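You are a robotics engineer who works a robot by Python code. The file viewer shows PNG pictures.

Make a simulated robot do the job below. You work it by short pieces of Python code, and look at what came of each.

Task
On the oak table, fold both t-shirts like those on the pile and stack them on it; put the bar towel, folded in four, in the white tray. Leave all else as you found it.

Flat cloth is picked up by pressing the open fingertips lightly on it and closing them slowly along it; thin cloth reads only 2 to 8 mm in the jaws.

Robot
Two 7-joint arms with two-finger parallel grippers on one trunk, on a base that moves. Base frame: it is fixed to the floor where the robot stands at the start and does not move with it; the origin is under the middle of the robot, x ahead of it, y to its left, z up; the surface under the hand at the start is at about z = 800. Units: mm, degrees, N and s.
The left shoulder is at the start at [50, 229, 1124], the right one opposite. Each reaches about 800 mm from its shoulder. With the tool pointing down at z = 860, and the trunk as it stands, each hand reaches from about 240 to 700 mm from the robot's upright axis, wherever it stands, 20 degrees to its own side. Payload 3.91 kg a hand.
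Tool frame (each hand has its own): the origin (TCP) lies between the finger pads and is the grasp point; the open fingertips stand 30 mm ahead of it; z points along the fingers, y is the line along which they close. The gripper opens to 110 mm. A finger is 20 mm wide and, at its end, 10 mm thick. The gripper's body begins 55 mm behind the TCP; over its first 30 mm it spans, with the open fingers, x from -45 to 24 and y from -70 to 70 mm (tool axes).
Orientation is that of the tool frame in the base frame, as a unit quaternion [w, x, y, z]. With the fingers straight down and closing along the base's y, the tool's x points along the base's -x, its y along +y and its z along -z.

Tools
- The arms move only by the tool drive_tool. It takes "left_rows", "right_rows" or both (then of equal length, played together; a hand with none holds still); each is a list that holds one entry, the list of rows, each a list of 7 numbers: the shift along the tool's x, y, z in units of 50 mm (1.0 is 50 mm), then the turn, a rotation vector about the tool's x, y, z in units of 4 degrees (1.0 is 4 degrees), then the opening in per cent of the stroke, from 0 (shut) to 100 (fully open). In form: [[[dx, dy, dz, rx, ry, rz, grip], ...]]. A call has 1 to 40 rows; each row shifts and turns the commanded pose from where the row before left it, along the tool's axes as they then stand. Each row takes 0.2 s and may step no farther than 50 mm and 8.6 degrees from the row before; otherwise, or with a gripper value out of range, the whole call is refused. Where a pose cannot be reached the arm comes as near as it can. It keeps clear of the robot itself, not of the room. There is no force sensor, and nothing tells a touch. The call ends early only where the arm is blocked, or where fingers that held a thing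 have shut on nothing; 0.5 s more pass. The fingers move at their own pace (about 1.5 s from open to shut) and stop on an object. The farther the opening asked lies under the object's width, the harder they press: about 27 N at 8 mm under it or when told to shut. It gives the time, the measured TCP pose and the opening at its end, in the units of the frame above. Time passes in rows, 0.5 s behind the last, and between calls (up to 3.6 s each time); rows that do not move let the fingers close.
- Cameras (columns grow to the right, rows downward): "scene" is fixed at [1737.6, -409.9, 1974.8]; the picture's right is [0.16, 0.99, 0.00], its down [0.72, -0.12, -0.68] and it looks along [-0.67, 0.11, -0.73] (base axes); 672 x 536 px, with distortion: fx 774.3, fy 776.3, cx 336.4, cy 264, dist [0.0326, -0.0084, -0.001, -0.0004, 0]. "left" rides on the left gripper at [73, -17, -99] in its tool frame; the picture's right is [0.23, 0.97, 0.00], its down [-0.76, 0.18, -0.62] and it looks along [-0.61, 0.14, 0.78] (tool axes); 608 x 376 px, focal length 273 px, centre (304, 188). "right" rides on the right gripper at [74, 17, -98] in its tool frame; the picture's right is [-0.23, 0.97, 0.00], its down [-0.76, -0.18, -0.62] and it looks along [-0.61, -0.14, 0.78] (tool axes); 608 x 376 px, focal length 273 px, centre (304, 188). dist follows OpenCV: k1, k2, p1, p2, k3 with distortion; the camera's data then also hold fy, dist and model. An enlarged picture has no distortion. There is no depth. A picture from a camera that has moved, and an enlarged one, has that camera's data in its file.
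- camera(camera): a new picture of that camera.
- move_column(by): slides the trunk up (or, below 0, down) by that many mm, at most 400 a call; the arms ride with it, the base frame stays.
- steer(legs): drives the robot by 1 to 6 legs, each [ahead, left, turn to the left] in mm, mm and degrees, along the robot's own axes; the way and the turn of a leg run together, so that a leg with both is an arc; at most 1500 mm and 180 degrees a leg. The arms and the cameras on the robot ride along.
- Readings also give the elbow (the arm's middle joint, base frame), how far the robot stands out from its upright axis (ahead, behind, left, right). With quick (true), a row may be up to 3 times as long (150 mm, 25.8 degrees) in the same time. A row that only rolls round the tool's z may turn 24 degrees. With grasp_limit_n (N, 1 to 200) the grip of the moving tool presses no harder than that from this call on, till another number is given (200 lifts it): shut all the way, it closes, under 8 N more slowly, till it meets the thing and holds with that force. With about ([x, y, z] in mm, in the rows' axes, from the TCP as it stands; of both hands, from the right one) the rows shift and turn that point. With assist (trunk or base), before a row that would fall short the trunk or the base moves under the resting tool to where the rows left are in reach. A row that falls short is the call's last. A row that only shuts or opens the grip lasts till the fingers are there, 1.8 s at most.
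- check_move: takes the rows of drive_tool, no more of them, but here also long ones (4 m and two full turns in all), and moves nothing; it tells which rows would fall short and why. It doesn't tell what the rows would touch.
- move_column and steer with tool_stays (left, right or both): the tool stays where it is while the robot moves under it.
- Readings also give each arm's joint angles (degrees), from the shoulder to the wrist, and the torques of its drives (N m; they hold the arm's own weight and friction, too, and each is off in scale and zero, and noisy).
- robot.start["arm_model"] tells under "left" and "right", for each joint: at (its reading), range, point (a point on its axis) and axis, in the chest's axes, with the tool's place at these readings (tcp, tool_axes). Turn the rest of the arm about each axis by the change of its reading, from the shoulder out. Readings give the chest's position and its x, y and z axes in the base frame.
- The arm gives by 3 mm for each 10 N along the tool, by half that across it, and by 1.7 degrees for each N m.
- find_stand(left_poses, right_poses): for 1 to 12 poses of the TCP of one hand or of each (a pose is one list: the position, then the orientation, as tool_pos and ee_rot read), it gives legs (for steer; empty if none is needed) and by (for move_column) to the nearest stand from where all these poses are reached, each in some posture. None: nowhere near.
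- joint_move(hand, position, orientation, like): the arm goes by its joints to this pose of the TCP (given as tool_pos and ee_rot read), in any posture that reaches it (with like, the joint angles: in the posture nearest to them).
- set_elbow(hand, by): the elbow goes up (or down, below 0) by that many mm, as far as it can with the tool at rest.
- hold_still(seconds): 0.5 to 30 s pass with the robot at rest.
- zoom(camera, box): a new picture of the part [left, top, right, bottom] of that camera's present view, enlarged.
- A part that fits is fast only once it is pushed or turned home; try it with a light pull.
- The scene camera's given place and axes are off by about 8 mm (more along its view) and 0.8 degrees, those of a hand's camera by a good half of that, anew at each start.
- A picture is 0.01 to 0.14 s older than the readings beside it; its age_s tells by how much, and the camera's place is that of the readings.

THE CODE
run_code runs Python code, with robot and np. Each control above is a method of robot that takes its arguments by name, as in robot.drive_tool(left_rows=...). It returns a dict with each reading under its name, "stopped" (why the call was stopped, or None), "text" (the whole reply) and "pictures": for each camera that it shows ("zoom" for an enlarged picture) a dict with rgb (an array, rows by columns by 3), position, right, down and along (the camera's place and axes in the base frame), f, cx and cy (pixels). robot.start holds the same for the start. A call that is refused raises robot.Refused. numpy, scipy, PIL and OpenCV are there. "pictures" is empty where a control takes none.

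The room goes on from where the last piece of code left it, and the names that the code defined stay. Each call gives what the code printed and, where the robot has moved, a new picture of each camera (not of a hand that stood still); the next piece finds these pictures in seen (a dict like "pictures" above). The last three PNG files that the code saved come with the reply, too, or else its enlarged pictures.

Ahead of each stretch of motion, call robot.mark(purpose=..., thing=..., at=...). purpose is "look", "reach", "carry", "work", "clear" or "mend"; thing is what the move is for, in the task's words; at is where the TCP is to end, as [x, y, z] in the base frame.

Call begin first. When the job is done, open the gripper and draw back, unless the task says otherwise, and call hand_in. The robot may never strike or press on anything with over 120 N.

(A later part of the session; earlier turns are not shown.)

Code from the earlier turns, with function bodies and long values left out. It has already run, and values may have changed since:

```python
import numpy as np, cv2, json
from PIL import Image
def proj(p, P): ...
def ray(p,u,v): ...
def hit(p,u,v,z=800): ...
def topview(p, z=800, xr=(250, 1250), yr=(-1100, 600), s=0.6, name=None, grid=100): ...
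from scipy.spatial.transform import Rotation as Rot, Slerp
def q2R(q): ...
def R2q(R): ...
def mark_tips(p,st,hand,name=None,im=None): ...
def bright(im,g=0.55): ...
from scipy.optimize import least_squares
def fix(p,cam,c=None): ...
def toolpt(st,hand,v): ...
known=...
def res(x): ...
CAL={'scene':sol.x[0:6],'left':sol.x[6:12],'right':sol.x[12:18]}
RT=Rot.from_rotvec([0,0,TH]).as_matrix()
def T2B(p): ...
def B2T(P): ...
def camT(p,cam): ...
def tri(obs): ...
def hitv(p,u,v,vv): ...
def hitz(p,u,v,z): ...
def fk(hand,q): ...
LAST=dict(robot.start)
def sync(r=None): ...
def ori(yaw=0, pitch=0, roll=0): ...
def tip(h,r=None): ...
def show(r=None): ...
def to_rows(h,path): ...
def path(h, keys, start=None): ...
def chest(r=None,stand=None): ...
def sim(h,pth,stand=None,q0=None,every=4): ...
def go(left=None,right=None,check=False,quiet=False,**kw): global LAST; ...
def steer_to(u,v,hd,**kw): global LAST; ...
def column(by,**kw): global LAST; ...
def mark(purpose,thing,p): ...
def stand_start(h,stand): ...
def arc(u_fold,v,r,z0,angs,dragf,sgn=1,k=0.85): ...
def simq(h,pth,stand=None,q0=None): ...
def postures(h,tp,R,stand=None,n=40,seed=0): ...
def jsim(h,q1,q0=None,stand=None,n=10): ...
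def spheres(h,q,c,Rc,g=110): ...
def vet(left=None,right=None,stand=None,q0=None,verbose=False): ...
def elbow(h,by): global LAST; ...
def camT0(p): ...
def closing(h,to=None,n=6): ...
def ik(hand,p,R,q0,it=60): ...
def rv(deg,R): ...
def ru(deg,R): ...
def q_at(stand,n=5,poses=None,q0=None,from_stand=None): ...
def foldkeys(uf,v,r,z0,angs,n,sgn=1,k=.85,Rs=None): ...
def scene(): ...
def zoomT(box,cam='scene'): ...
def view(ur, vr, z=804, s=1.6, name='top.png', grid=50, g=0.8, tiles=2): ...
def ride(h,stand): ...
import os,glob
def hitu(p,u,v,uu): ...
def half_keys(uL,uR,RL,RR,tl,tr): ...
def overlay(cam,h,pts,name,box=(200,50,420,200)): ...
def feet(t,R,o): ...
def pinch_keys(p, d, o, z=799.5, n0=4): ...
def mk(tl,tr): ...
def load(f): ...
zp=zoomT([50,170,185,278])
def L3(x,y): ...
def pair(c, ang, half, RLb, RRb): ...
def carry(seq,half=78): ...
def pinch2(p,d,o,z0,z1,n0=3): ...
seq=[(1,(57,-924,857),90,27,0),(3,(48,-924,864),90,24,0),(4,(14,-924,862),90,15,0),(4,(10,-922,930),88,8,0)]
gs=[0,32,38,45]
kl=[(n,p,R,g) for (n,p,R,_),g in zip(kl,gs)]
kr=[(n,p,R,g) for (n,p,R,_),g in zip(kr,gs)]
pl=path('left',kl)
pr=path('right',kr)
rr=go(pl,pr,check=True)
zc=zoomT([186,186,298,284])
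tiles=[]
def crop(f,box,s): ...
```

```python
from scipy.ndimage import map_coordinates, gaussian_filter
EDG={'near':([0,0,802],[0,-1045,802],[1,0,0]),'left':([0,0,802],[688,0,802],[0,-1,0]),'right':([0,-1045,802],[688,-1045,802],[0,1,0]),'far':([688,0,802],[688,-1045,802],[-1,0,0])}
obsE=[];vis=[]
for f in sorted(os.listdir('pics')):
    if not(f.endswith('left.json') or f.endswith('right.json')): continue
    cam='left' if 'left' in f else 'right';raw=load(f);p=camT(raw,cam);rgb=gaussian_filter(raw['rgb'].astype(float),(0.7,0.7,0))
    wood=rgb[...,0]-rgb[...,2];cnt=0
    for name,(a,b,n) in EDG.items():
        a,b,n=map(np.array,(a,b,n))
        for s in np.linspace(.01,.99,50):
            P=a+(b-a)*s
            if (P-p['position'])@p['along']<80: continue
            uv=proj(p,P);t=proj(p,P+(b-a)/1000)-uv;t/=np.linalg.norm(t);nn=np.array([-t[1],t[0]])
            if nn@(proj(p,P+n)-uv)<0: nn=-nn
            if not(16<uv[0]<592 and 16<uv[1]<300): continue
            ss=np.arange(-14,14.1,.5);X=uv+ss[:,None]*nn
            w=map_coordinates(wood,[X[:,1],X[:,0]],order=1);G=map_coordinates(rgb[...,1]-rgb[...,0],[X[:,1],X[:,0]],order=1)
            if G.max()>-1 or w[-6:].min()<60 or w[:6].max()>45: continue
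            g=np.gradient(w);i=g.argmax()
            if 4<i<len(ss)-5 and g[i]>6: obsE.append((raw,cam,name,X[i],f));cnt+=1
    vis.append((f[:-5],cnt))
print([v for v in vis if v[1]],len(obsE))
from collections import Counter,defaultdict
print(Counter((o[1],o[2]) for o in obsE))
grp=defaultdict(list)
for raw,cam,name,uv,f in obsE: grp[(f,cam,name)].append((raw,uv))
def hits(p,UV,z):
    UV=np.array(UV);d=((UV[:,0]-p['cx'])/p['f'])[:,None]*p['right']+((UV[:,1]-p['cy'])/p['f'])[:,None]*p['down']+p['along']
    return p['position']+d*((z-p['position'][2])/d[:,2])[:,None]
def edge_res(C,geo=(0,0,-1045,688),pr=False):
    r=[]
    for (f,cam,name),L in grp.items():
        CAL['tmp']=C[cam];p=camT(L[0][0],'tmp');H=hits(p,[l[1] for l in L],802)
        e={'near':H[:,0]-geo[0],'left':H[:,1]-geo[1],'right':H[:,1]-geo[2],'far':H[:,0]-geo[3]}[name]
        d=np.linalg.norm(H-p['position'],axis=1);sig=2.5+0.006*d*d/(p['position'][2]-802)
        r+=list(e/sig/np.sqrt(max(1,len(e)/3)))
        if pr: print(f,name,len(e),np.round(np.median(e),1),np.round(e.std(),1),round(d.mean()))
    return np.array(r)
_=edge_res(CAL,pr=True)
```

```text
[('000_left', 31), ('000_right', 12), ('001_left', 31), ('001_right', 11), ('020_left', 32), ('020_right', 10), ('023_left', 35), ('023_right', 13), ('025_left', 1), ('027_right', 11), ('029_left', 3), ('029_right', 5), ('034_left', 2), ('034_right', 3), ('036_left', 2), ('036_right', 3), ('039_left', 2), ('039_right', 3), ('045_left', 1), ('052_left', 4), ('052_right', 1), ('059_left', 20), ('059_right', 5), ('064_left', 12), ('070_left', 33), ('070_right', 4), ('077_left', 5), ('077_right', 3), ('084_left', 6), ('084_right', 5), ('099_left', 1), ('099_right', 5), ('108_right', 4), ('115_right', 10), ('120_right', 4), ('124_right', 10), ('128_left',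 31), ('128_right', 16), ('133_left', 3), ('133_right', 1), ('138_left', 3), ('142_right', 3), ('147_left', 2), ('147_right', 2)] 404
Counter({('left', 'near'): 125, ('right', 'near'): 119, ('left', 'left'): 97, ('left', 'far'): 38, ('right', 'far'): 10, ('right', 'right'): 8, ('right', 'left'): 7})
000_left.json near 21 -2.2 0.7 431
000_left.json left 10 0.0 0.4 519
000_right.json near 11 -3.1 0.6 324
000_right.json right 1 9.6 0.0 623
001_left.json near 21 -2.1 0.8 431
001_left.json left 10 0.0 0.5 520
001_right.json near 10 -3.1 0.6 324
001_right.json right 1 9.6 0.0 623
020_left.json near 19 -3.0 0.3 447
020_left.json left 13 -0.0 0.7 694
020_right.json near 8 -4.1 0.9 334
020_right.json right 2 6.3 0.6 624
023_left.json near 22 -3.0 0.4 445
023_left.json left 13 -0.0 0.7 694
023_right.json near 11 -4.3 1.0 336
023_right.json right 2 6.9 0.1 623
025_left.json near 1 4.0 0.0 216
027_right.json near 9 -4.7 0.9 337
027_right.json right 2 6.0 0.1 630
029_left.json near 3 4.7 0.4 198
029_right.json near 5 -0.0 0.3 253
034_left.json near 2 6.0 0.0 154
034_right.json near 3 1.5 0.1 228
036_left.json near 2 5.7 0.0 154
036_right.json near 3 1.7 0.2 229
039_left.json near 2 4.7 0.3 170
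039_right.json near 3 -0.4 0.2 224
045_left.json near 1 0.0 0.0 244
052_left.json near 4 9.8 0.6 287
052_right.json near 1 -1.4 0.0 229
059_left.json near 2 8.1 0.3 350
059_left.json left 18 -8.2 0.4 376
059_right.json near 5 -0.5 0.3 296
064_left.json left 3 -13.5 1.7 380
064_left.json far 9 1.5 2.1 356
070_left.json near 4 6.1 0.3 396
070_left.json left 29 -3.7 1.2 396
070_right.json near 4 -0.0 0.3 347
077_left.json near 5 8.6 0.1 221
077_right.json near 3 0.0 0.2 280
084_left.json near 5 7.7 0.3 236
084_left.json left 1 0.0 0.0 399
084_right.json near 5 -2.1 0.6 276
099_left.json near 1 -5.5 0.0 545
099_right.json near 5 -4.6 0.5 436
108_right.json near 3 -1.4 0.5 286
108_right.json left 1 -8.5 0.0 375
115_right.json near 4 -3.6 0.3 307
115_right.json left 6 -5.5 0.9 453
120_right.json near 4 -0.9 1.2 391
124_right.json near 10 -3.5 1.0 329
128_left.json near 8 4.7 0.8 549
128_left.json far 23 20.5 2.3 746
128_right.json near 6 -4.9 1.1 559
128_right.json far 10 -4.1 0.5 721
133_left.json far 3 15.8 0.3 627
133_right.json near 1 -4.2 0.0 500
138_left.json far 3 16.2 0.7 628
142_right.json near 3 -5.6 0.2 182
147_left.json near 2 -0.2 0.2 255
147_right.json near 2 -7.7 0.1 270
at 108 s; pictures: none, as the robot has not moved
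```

```python
kn=[k for k in known if k[1]!='scene']
def res2(x):
    C={'left':x[0:6],'right':x[6:12]};geo=x[12:16]
    r=list(x[0:6]/[3,3,3,.5,.5,.5])+list(x[6:12]/[3,3,3,.5,.5,.5])+list((geo-[0,0,-1045,688])/4)
    for p,c,P,uv,s in kn:
        q=fix(p,c,C[c]);d=np.linalg.norm(P-q['position']);r+=list((proj(q,P)-uv)*d/q['f']/(s*1.3))
    return np.r_[r,edge_res(C,geo)]
x0=np.r_[CAL['left'],CAL['right'],0,0,-1045,688]
sol2=least_squares(res2,x0,loss='soft_l1');print(sol2.x.round(2));print(sol2.fun[16:32].round(1))
CAL_old=dict(CAL);CAL['left']=sol2.x[:6];CAL['right']=sol2.x[6:12]
_=edge_res(CAL,sol2.x[12:],pr=False);print('rms',np.sqrt((_**2).mean()))
Lp=camT(load('099_left.json'),'left')
print('table corner',tri([(Lp,L3(393,594)),(zp,(141,40))]),'pile tip',tri([(Lp,L3(483,157)),(zp,(415,464))]))
def A5(x,y): return (210+(x+.5)/5-.5,(y+.5)/5-.5)
def ZC(x,y): return ((x+.5)/1.7-.5,(y+.5)/1.7-.5)
for n,a,b in [('corner1',(938,268),(205,595)),('corner2?',(487,467),(668,378)),('neck',(185,60),(925,735)),('neck2',(60,270),(1033,610)),('sleeve',(748,33),(390,825))]: print(n,tri([(Lp,A5(*a)),(zc,ZC(*b))]))
```

```text
[    2.97     7.12     1.41    -0.1     -0.3      0.43    -1.19     6.42    -2.69    -0.84    -0.03    -0.06    -2.81    -0.71 -1041.32   698.77]
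[ 0.1  0.2  0.4  0.  -4.6 -1.3 -5.  -0.5 -0.4 -0.7 -0.5  0.2  0.2 -0.7  0.9  0.5]
rms 0.3006246678404958
table corner (array([   32.61797787, -1031.52765451,   828.99916566]), [1.090432014978506, 1.0904320149785658]) pile tip (array([ 294.13049906, -857.77909748,  847.21621878]), [4.420638526632712, 4.4206385266327])
corner1 (array([ 275.97846972, -722.43192421,  865.11898652]), [2.85426199666913, 2.854261996669063])
corner2? (array([ 233.20579707, -628.5935675 ,  886.75774826]), [3.4504760029785473, 3.450476002978596])
neck (array([ 277.04802532, -576.4280723 ,  822.05858437]), [3.743379290763352, 3.7433792907634027])
neck2 (array([ 234.95664785, -555.98383583,  815.65156994]), [3.467250975386211, 3.467250975386151])
sleeve (array([ 303.26019773, -686.44729469,  823.74366043]), [3.545848865355656, 3.545848865355766])
at 108 s; pictures: none, as the robot has not moved
```

```python
mark('reach','crumpled t-shirt',(272,-722,890))
r=steer_to(-235,-665,0)
RL=ru(-15,ori(180));RR=ru(15,ori(-180))
pl=path('left',[(5,(215,-545,955),ru(-8,ori(215)),42),(6,(275,-590,950),RL,40)])
pr=path('right',[(5,(205,-735,950),ru(8,ori(-135)),42),(6,(295,-750,935),RR,40)])
q=vet(pl,pr);rr=go(pl,pr,check=True)
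```

```text
t 113.9 stopped stopped in leg 1: the robot was blocked (the scanner: something stands in the base's way); the commanded pose is now the measured one | robot [-274. -972.] 14.5 chest z 1223.6 out [430.0, 300.0, 490.0, 390.0]
  left tip [  62.1 -756.7  929.7] err [0. 0. 0.] rot err 0.0 open 43.5 elbow [-112. -488. 1162.] q [75, 44, -89, 124, -111, 84, 148] tq [11.3, 1.07, 5.71, 2.25]
  right tip [  40.3 -911.9  930. ] err [0. 0. 0.] rot err 0.0 open 43.5 elbow [  132. -1211.  1147.] q [75, 23, -93, 127, -118, 89, 36] tq [7.3, -0.03, 3.78, 1.35]
ik err L/R [0.1 0.2] | clear hands 50@0 wall 430@1 handle/sill 403 table 198 | joint margin [27. 11.]
  end q [ 82.  21. -82.  31. -84.  88.  -5.] [ 82. -10. -90.  29. -86.  72.  52.] elbows [ -22. -577. 1185.] [  103. -1036.  1182.]
max step 76.2 mm 9.5 deg
every row is in reach
at 114 s; pictures: scene, right, left
```

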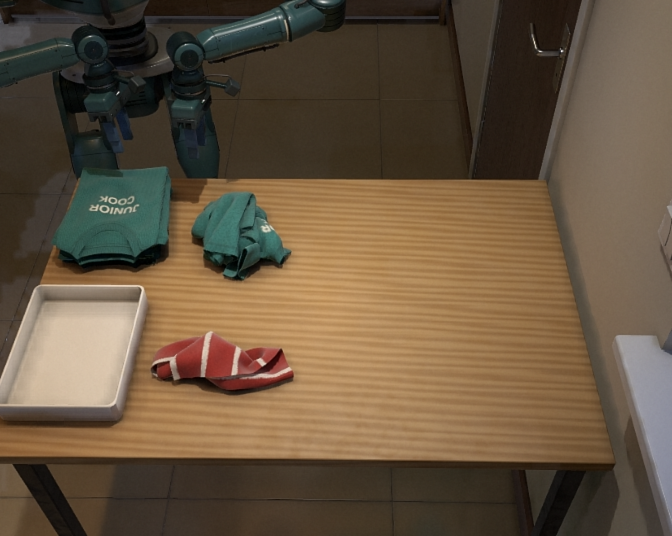

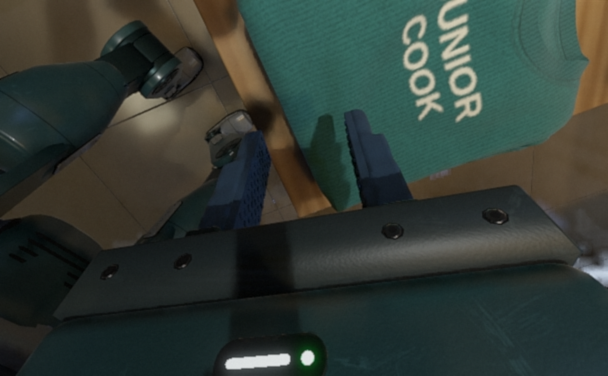

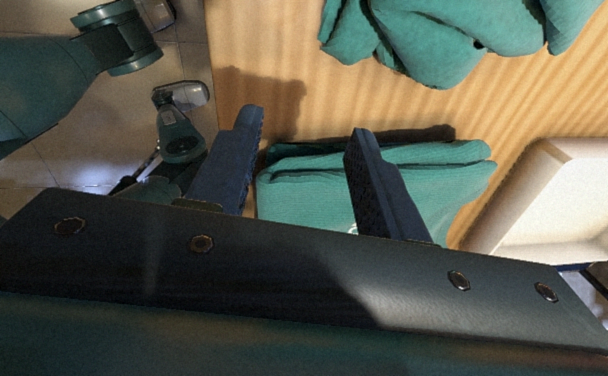

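```python
def leg(a,b):
    # a,b: (u,v,heading) in the table frame -> one arc leg
    th=np.radians(b[2]-a[2]);d=Rot.from_euler('z',-np.radians(a[2])-th/2).as_matrix()@np.array([b[0]-a[0],b[1]-a[1],0.])
    d/=np.sinc(th/2/np.pi);return [float(d[0]),float(d[1]),float(b[2]-a[2])]
def here():
    x,y,h=LAST['robot x, y, heading'];p=B2T([x,y,0]);return (p[0],p[1],h+10)
def steer_to(u,v,hd,via=(),**kw):
    global LAST
    pts=[here()]+list(via)+[(u,v,hd)]
    r=robot.steer(legs=[leg(a,b) for a,b in zip(pts,pts[1:])],**kw);LAST=r;sync();show();return r
Lside=camT(seen['left'],'left');zside=zoomT([300,0,608,120],'left');Image.fromarray(cv2.resize(bright(zside['rgb'],.6),None,fx=1.6,fy=1.6)).save('a.png')
r=steer_to(-245,-665,0)
```

```text
t 117.0 stopped None | robot [-244. -674.] 0.3 chest z 1223.5 out [430.0, 300.0, 490.0, 390.0]
  left tip [ 133.5 -542.7  929.5] err [0. 0. 0.] rot err 0.0 open 43.5 elbow [  32. -239. 1162.] q [75, 44, -89, 124, -111, 84, 148] tq [11.12, 1.2, 5.64, 2.41]
  right tip [  73.7 -687.7  929.9] err [0. 0. 0.] rot err 0.0 open 43.5 elbow [   88. -1000.  1147.] q [75, 23, -93, 127, -118, 89, 36] tq [7.32, -0.01, 3.86, 1.33]
at 117 s; pictures: scene, right, left, a.png
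```

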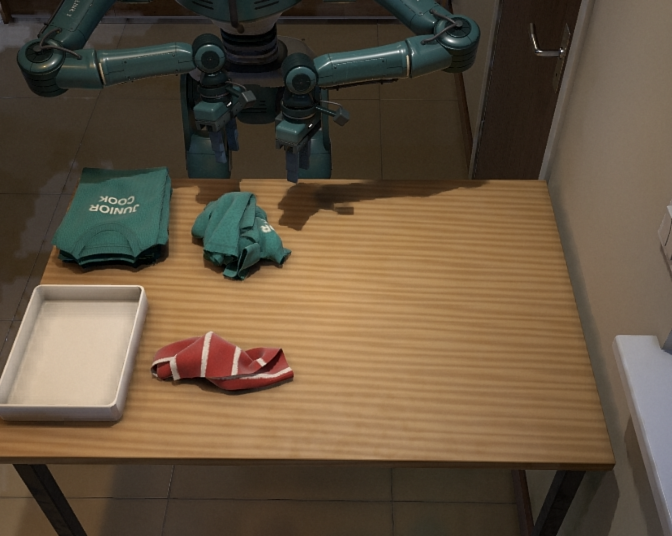

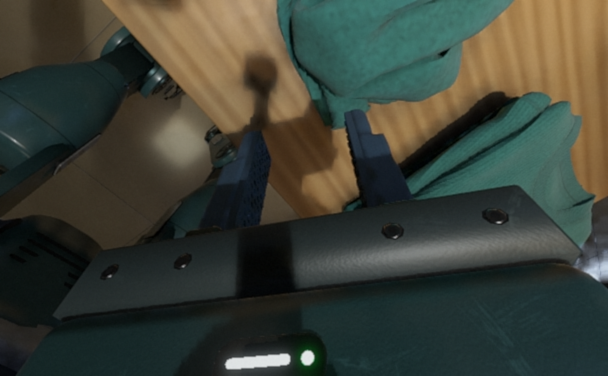

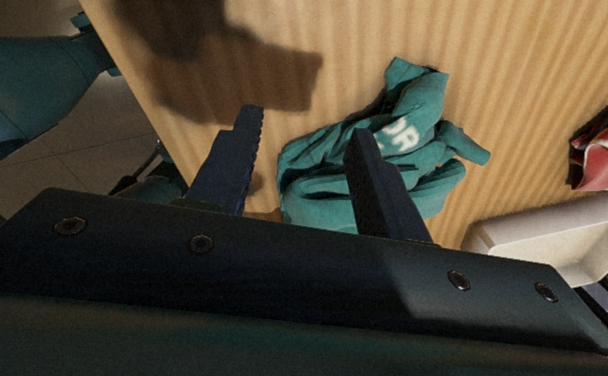

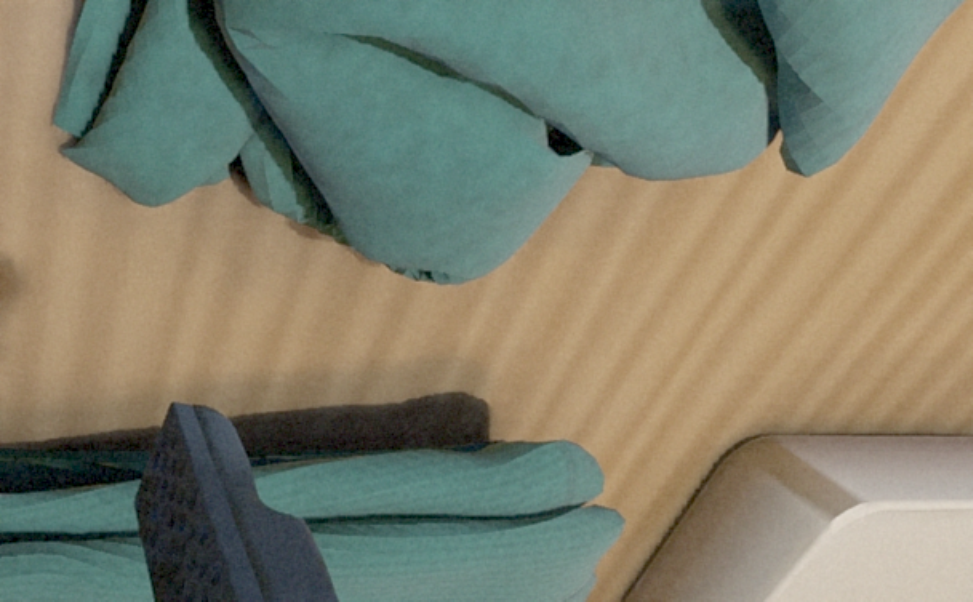

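```python
zL0=zoomT([265,40,505,230],'left')
pl=path('left',[(5,(215,-550,955),ru(-8,ori(215)),42),(6,(280,-595,945),RL,40)])
pr=path('right',[(5,(190,-725,950),ru(8,ori(-140)),42),(6,(305,-745,930),RR,40)])
q=vet(pl,pr);rr=go(pl,pr,check=True)
if 'every row' in rr['text']:
    r=go(pl,pr)
    zL1=zoomT([180,0,500,198],'left');Image.fromarray(cv2.resize(bright(zL1['rgb'],.65),None,fx=1.8,fy=1.8,interpolation=cv2.INTER_CUBIC)).save('a.png')
    zR1=zoomT([110,0,430,198],'right');Image.fromarray(cv2.resize(bright(zR1['rgb'],.65),None,fx=1.8,fy=1.8,interpolation=cv2.INTER_CUBIC)).save('b.png')
    Image.fromarray(cv2.resize(bright(zL0['rgb'],.65),None,fx=1.8,fy=1.8,interpolation=cv2.INTER_CUBIC)).save('c.png')
```

```text
ik err L/R [0. 0.] | clear hands 45@0 wall 208@0 handle/sill 253 table 193 | joint margin [25. 21.]
  end q [ 73.  27. -76.  81. -97.  82.  51.] [ 73.  24. -77.  73. -96.  80.  46.] elbows [  78. -316. 1144.] [   85. -1007.  1144.]
max step 28.4 mm 6.8 deg
every row is in reach
t 119.7 stopped None | robot [-244. -674.] 0.3 chest z 1223.6 out [650.0, 300.0, 420.0, 410.0]
  left tip [ 279.8 -595.6  945.5] err [-0.2 -0.6  0.5] rot err 0.1 open 40.6 elbow [  81. -315. 1165.] q [78, 27, -83, 80, -92, 78, 51] tq [15.56, 0.34, 6.26, 1.72]
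  right tip [ 304.4 -745.   930.1] err [-0.6  0.   0.1] rot err 0.2 open 40.6 elbow [   84. -1007.  1142.] q [73, 24, -76, 72, -96, 80, 45] tq [11.15, 0.24, 3.88, 1.08]
at 120 s; pictures: scene, right, left, a.png, b.png, c.png
```

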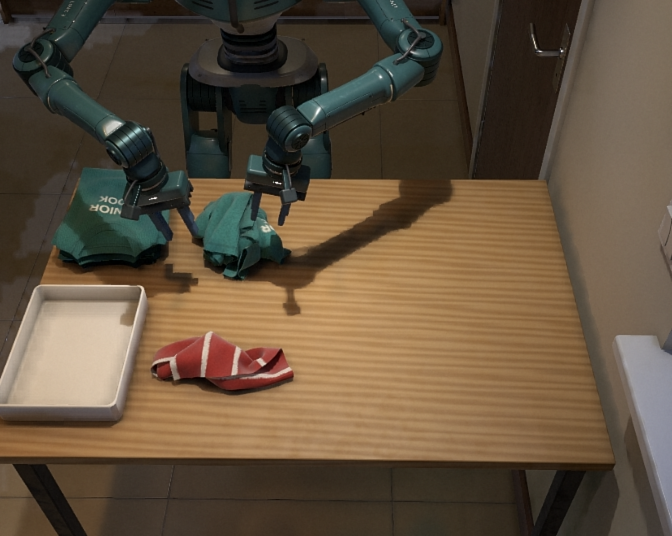

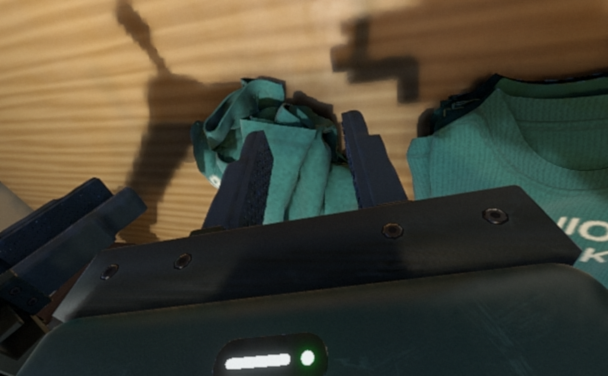

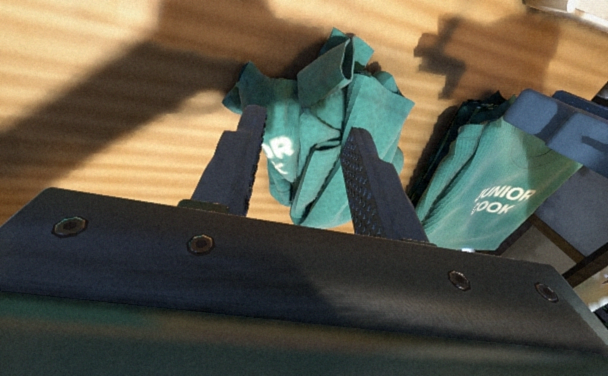

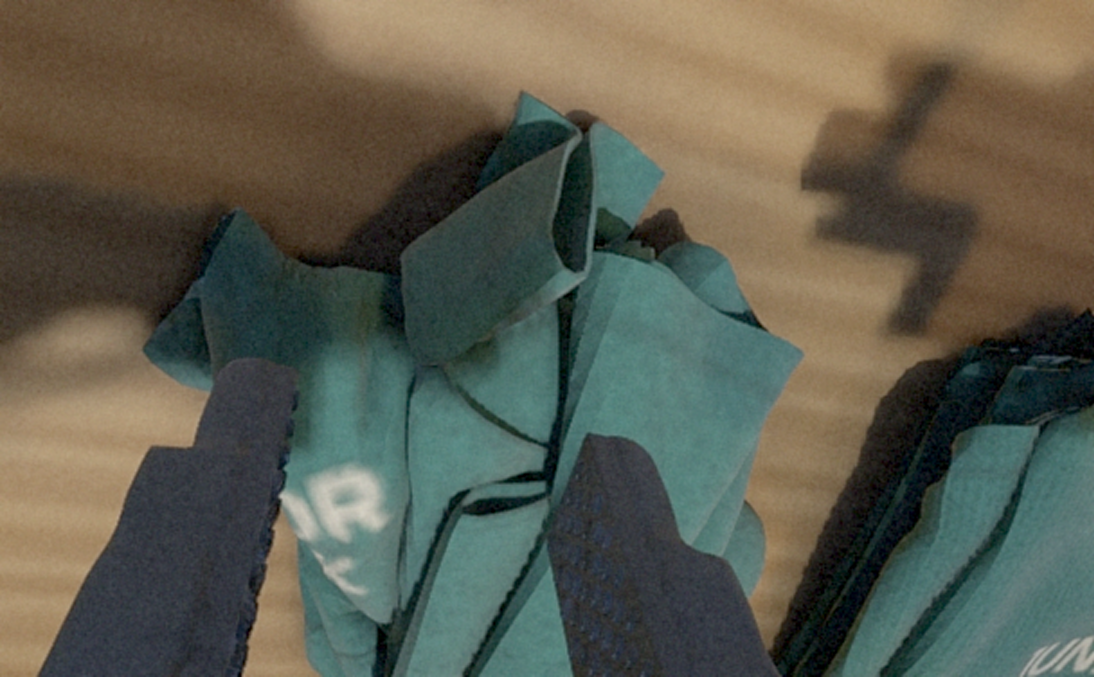

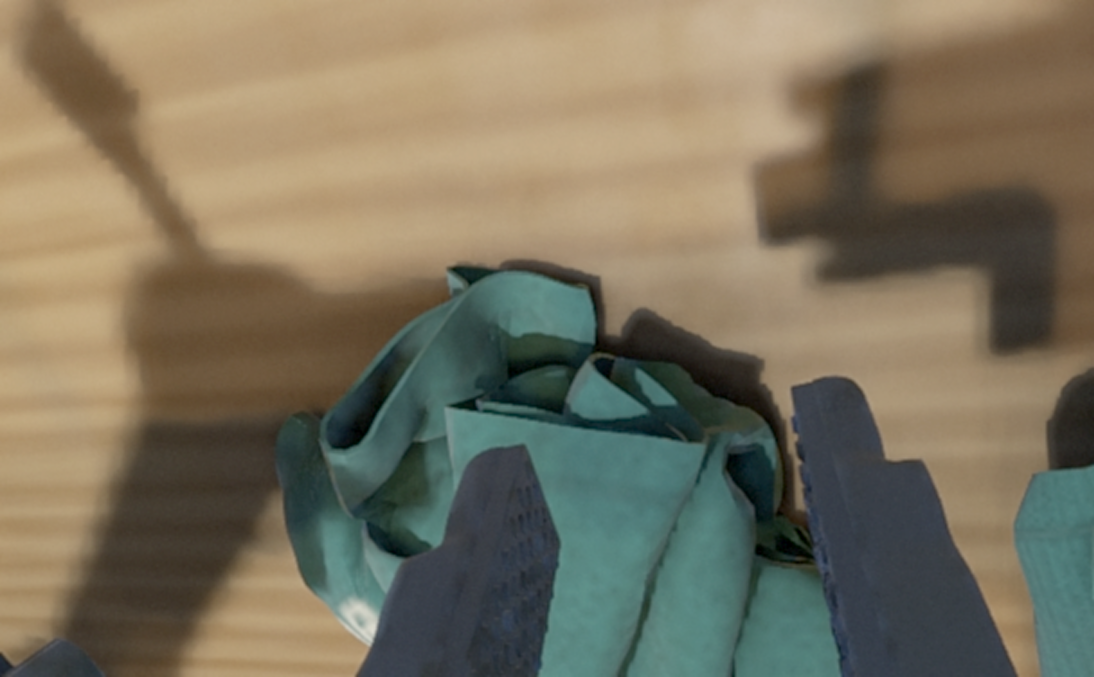

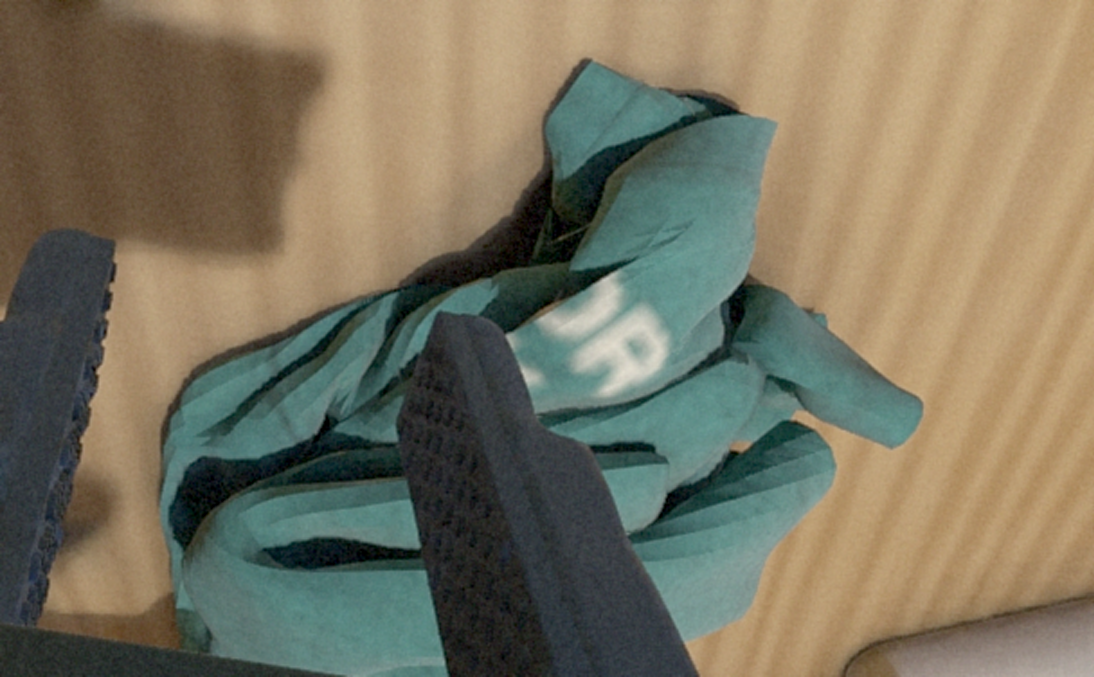

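```python
def U18(x,y): return ((x+.5)/1.8-.5,(y+.5)/1.8-.5)
def T(*obs):
    P,e=tri(obs);print(P.round(1),np.round(e,1));return P
print('corner1');T((zL1,U18(803,352)),(zR1,U18(702,443)));T((zL1,U18(803,352)),(zR1,U18(702,443)),(zc,ZC(205,595)));T((zR1,U18(702,443)),(zc,ZC(205,595)))
print('top edge left end');T((zL1,U18(598,254)),(zR1,U18(447,408)),(zc,ZC(500,643)))
print('corner2');T((zL1,U18(465,503)),(zc,ZC(668,378)));T((zL1,U18(465,503)),(zL0,U18(667,462)));T((zL1,U18(465,503)),(zL0,U18(667,462)),(zc,ZC(668,378)))
print('neck');T((zL1,U18(240,208)),(zL0,U18(776,122)),(zc,ZC(925,735)))
a=zoomT([285,100,385,190],'left');Image.fromarray(cv2.resize(bright(a['rgb'],.65),None,fx=1.6,fy=1.6,interpolation=cv2.INTER_CUBIC)).save('a.png')
b=zoomT([235,85,345,155],'right');Image.fromarray(cv2.resize(bright(b['rgb'],.65),None,fx=1.6,fy=1.6,interpolation=cv2.INTER_CUBIC)).save('b.png')
```

```text
corner1
[ 274.4 -728.1  865.5] [1.7 1.7]
[ 274.3 -725.4  863.5] [3.2 3.5 5. ]
[ 265.3 -723.5  851.5] [0.5 0.5]
top edge left end
[ 288.2 -660.2  860.8] [3.2 2.8 2.3]
corner2
[ 246.4 -624.9  900.2] [2.6 2.6]
[ 232.6 -635.3  879.1] [1.7 1.7]
[ 232.2 -630.6  882.8] [5.  1.5 4.5]
neck
[ 279.4 -576.6  825. ] [4.7 0.5 4.3]
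at 120 s; pictures: a.png, b.png
```

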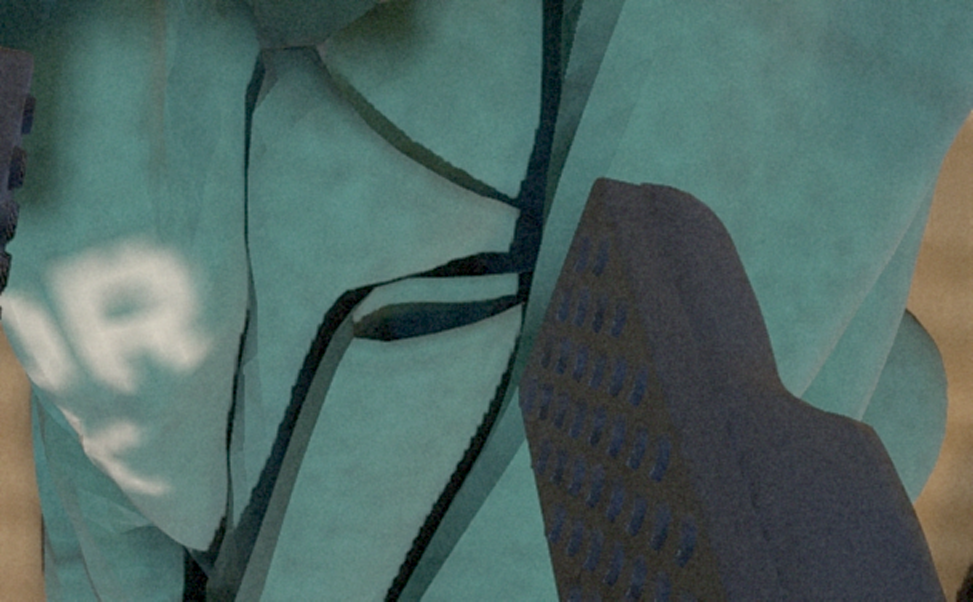

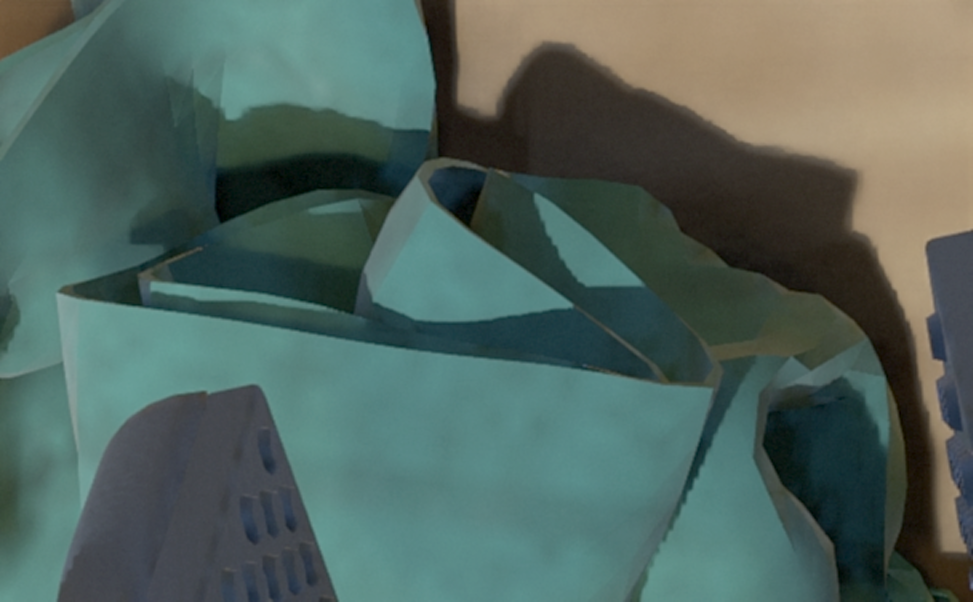

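```python
def U16(x,y): return ((x+.5)/1.6-.5,(y+.5)/1.6-.5)
print('loop');T((b,U16(432,162)),(zc,ZC(370,742)));T((b,U16(432,162)),(zL1,U18(688,243)));T((b,U16(432,162)),(zL1,U18(688,243)),(zc,ZC(370,742)))
print('loop back end');T((b,U16(360,310)),(zc,ZC(402,648)))
print('V');T((b,U16(715,385)),(zc,ZC(205,595)))
print('sleeve corner');T((zR1,U18(594,290)),(zc,ZC(390,825)));T((zR1,U18(594,290)),(zL1,U18(663,173)))
print('corner2');T((a,U16(355,322)),(zL0,U18(667,462)));T((a,U16(520,300)),(zc,ZC(550,410)))
zc2=zoomT([200,225,290,290]);Image.fromarray(cv2.resize(bright(zc2['rgb'],.6),None,fx=1.6,fy=1.6,interpolation=cv2.INTER_CUBIC)).save('a.png')
b2=zoomT([305,50,405,125],'left');Image.fromarray(cv2.resize(bright(b2['rgb'],.65),None,fx=1.6,fy=1.6,interpolation=cv2.INTER_CUBIC)).save('b.png')
```

```text
loop
[ 281.  -689.4  824.3] [1.4 1.4]
[ 289.9 -696.7  842.2] [2.6 2.6]
[ 289.8 -693.3  837.4] [4.6 5.1 6.8]
loop back end
[ 270.8 -682.7  840.7] [0.1 0.1]
V
[ 263.8 -724.   849.8] [0.3 0.3]
sleeve corner
[ 292.  -686.5  808.3] [0. 0.]
[ 300.9 -693.2  823.8] [3.5 3.5]
corner2
[ 232.  -634.6  880.1] [1.8 1.8]
[ 243.4 -651.   888.5] [3.1 3.1]
at 120 s; pictures: a.png, b.png
```

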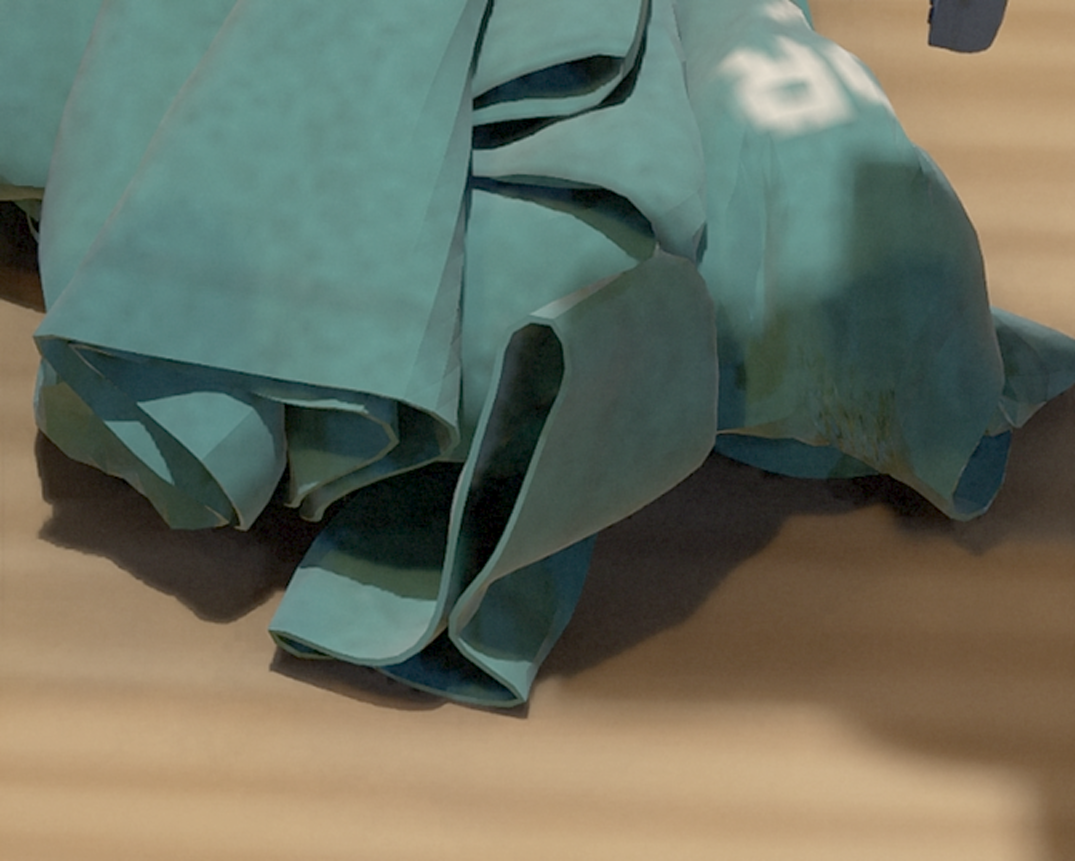

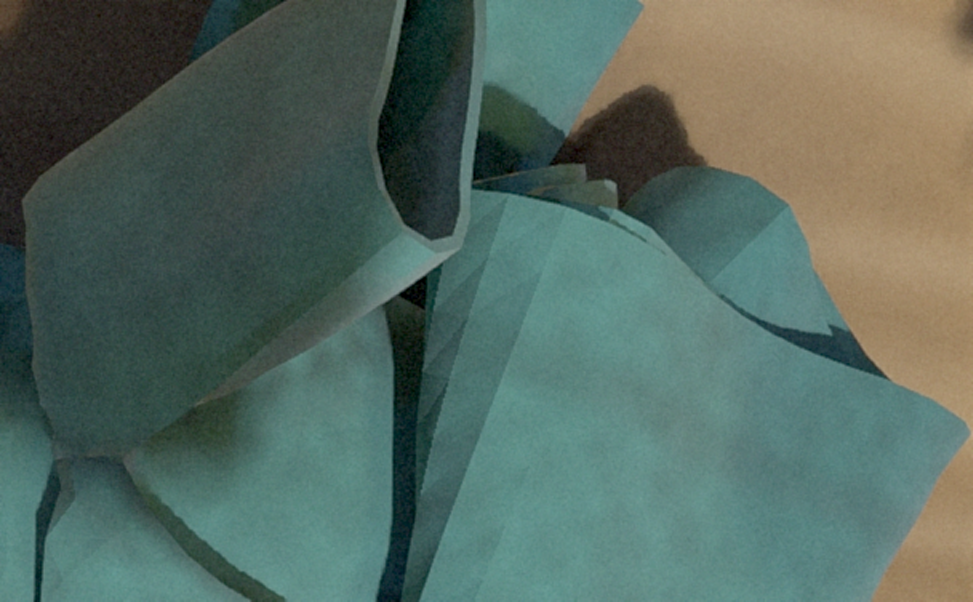

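```python
def line3(p1,a1,b1,p2,a2,b2):
    n=np.cross(ray(p2,*a2),ray(p2,*b2));out=[]
    for uv in (a1,b1):
        d=ray(p1,*uv);out.append(p1['position']+d*(n@(p2['position']-p1['position']))/(n@d))
    return np.array(out)
print(line3(zL1,U18(462,508),U18(395,677),zL0,U18(660,465),U18(400,480)).round(0))
print('lower layer ridge',line3(zL1,U18(412,385),U18(400,600),zL0,U18(730,360),U18(530,420)).round(0))
RL=ru(-42,ori(180));P2=np.array([217,-648,881.])
pl=path('left',[(6,P2-48*RL[:,2],RL,34)])
q=vet(pl);rr=go(pl,check=True)
mark('reach','crumpled t-shirt',P2-30*RL[:,2])
r=go(pl)
overlay('left','left',feet(tip('left',LAST),RL,34)+feet(P2,RL,34),'a.png',box=(210,20,420,170))
zL2=zoomT([210,20,420,170],'left')
z=zoomT([205,170,317,270]);Image.fromarray(bright(z['rgb'],.65)).save('b.png')
```

```text
[[ 221. -643.  864.]
 [ 123. -654.  827.]]
lower layer ridge [[ 252. -624.  856.]
 [ 175. -640.  846.]]
ik err L/R [0. 0.] | clear hands 89@0 wall 212@5 handle/sill 238 table 141 | joint margin [41. 35.]
  end q [ 60.  42. -75.  96. -82.  56.  41.] [ 73.  24. -76.  72. -96.  80.  45.] elbows [  15. -247. 1105.] [   84. -1007.  1142.]
max step 12.3 mm 4.5 deg
every row is in reach
t 121.2 stopped None | robot [-244. -674.] 0.3 chest z 1223.6 out [650.0, 300.0, 490.0, 410.0]
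  left tip [ 216.9 -616.6  917.4] err [-0.1 -0.7  0.7] rot err 0.4 open 34.5 elbow [  15. -247. 1105.] q [60, 42, -74, 96, -83, 55, 42] tq [12.76, 2.07, 6.22, 2.97]
  right tip [ 304.4 -745.2  930. ] err [-0.6 -0.2  0. ] rot err 0.2 open 40.6 elbow [   84. -1007.  1142.] q [73, 24, -76, 72, -96, 80, 45] tq [10.87, 0.17, 4.1, 1.28]
at 121 s; pictures: scene, left, a.png, b.png
```

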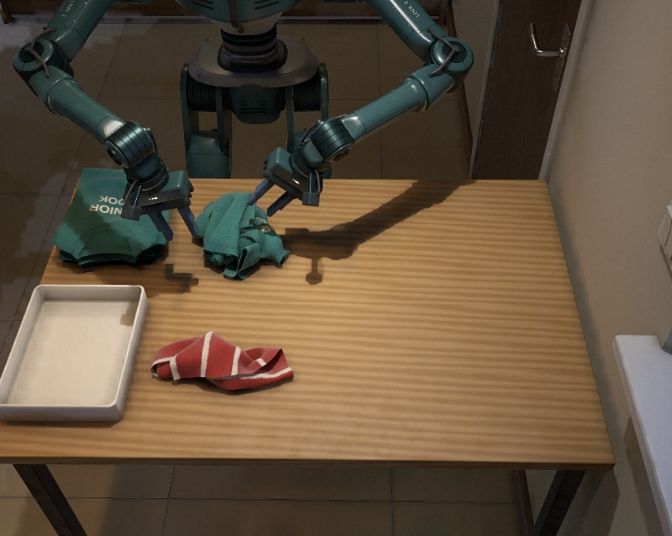

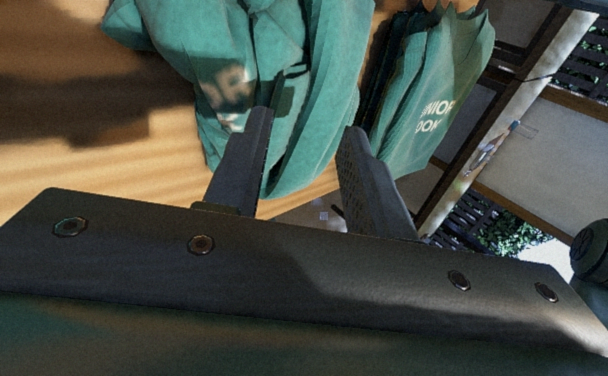

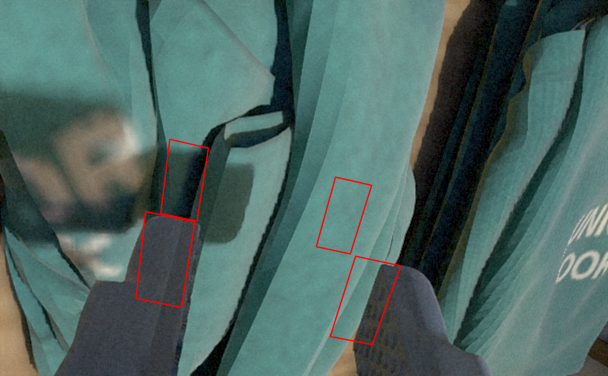

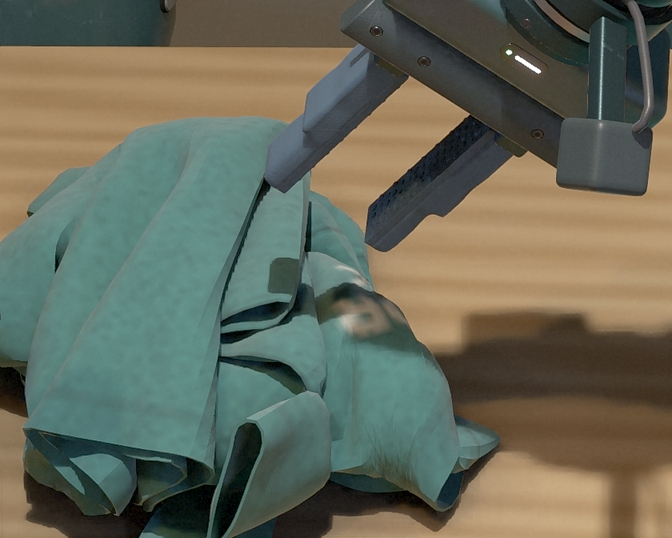

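```python
T((zL2,(226,143)),(zL1,U18(463,508)));T((zL2,(226,143)),(zL0,U18(667,465)));T((zL2,(226,143)),(zL1,U18(463,508)),(zL0,U18(667,465)))
T((zL2,(226,143)),(z,(293,299)))
print('right end');T((zL2,(289,126)),(z,(222,320)));T((zL2,(289,126)),(zL1,U18(548,494)))
# scene camera against the real fingertips
tl=tip('left',LAST);RLm=RT.T@q2R(LAST['left_ee_rot'])
for s in (-1,1): print(s,proj(z,tl+RLm@np.array([10,s*17.25,0])).round(0),proj(z,tl+RLm@np.array([10,s*27.25,0])).round(0))
```

```text
[ 228.5 -638.3  874.3] [1.4 1.4]
[ 232.  -632.6  880. ] [0.5 0.5]
[ 231.7 -634.3  879.8] [1.6 2.3 0.9]
[ 235.8 -623.7  889.3] [0. 0.]
right end
[ 236.7 -650.8  880.4] [0.9 0.9]
[ 231.  -664.3  869.3] [1. 1.]
-1 [346. 249.] [368. 263.]
1 [270. 203.] [247. 189.]
at 121 s; pictures: none, as the robot has not moved
```

```python
P2=np.array([217,-647,875.])
pl=path('left',[(3,P2-16*RL[:,2]+[0,2,-2],RL,34),(2,P2,RL,34)])
r=go(pl)
zL3=zoomT([230,60,400,180],'left');Image.fromarray(cv2.resize(bright(zL3['rgb'],.65),None,fx=1.4,fy=1.4)).save('a.png')
z=zoomT([205,180,305,270]);Image.fromarray(cv2.resize(bright(z['rgb'],.65),None,fx=1.4,fy=1.4)).save('b.png')
```

```text
t 122.6 stopped None | robot [-244. -674.] 0.3 chest z 1223.6 out [650.0, 300.0, 460.0, 410.0]
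  left tip [ 217.2 -647.8  874.8] err [ 0.2 -0.8 -0.2] rot err 0.3 open 34.5 elbow [  25. -274. 1083.] q [57, 36, -77, 91, -86, 52, 41] tq [13.03, 1.4, 5.88, 3.69]
  right tip [ 304.5 -745.1  929.9] err [-0.5 -0.1 -0.1] rot err 0.2 open 40.6 elbow [   84. -1007.  1142.] q [73, 24, -76, 72, -96, 80, 45] tq [10.82, 0.42, 4.18, 1.41]
at 123 s; pictures: scene, left, a.png, b.png
```

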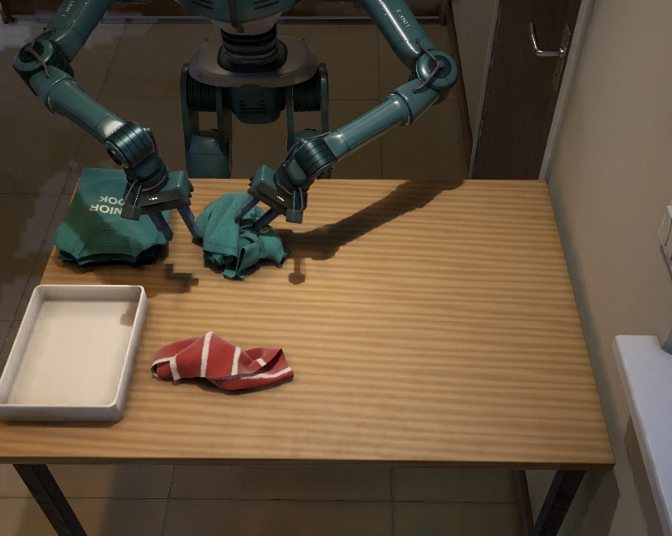

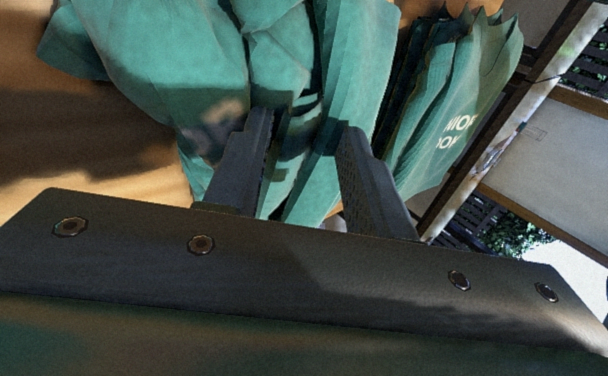

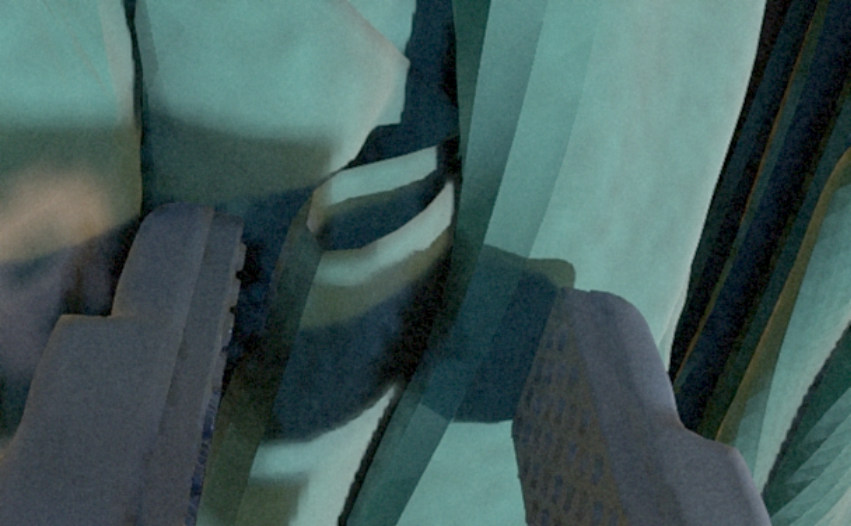

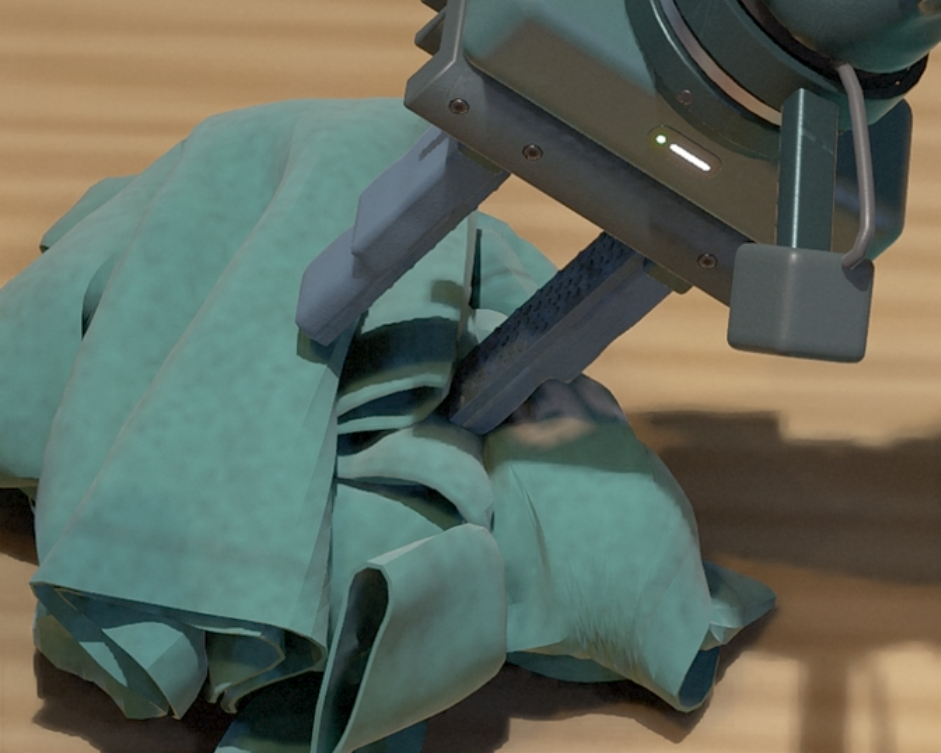

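```python
pl=path('left',[(2,(217,-651,873),None,34),(3,(217,-651,878),None,14),(1,(217,-650,880),None,0),(2,None,None,0)])
r=go(pl)
if r['left_opening']>1:
    mark('work','crumpled t-shirt',(215,-430,1080))
    pl=path('left',[(4,(220,-598,925),rv(15,RL),None)]);r=go(pl)
z=zoomT([195,150,330,285]);Image.fromarray(cv2.resize(bright(z['rgb'],.65),None,fx=1.4,fy=1.4)).save('b.png')
```

```text
t 125.0 stopped None | robot [-244. -674.] 0.3 chest z 1224.3 out [650.0, 300.0, 460.0, 410.0]
  left tip [ 216.9 -650.2  880.3] err [-0.1 -0.2  0.3] rot err 0.3 open 4.1 elbow [  28. -274. 1088.] q [58, 36, -78, 91, -86, 51, 42] tq [12.82, 0.92, 5.96, 3.27]
  right tip [ 304.6 -745.3  930.3] err [-0.4 -0.3  0.3] rot err 0.2 open 40.6 elbow [   84. -1007.  1143.] q [73, 24, -76, 72, -96, 80, 45] tq [10.73, 0.48, 4.21, 1.28]
t 126.3 stopped None | robot [-244. -674.] 0.3 chest z 1224.3 out [650.0, 300.0, 520.0, 410.0]
  left tip [ 220.1 -598.3  925.8] err [ 0.1 -0.3  0.8] rot err 0.2 open 4.1 elbow [ -10. -218. 1114.] q [58, 49, -76, 106, -94, 45, 40] tq [11.46, 2.82, 6.35, 3.31]
  right tip [ 304.6 -745.5  930.2] err [-0.4 -0.5  0.2] rot err 0.2 open 40.6 elbow [   84. -1007.  1143.] q [73, 24, -76, 72, -96, 80, 45] tq [11.04, 0.41, 4.07, 1.34]
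at 127 s; pictures: scene, left, b.png
```

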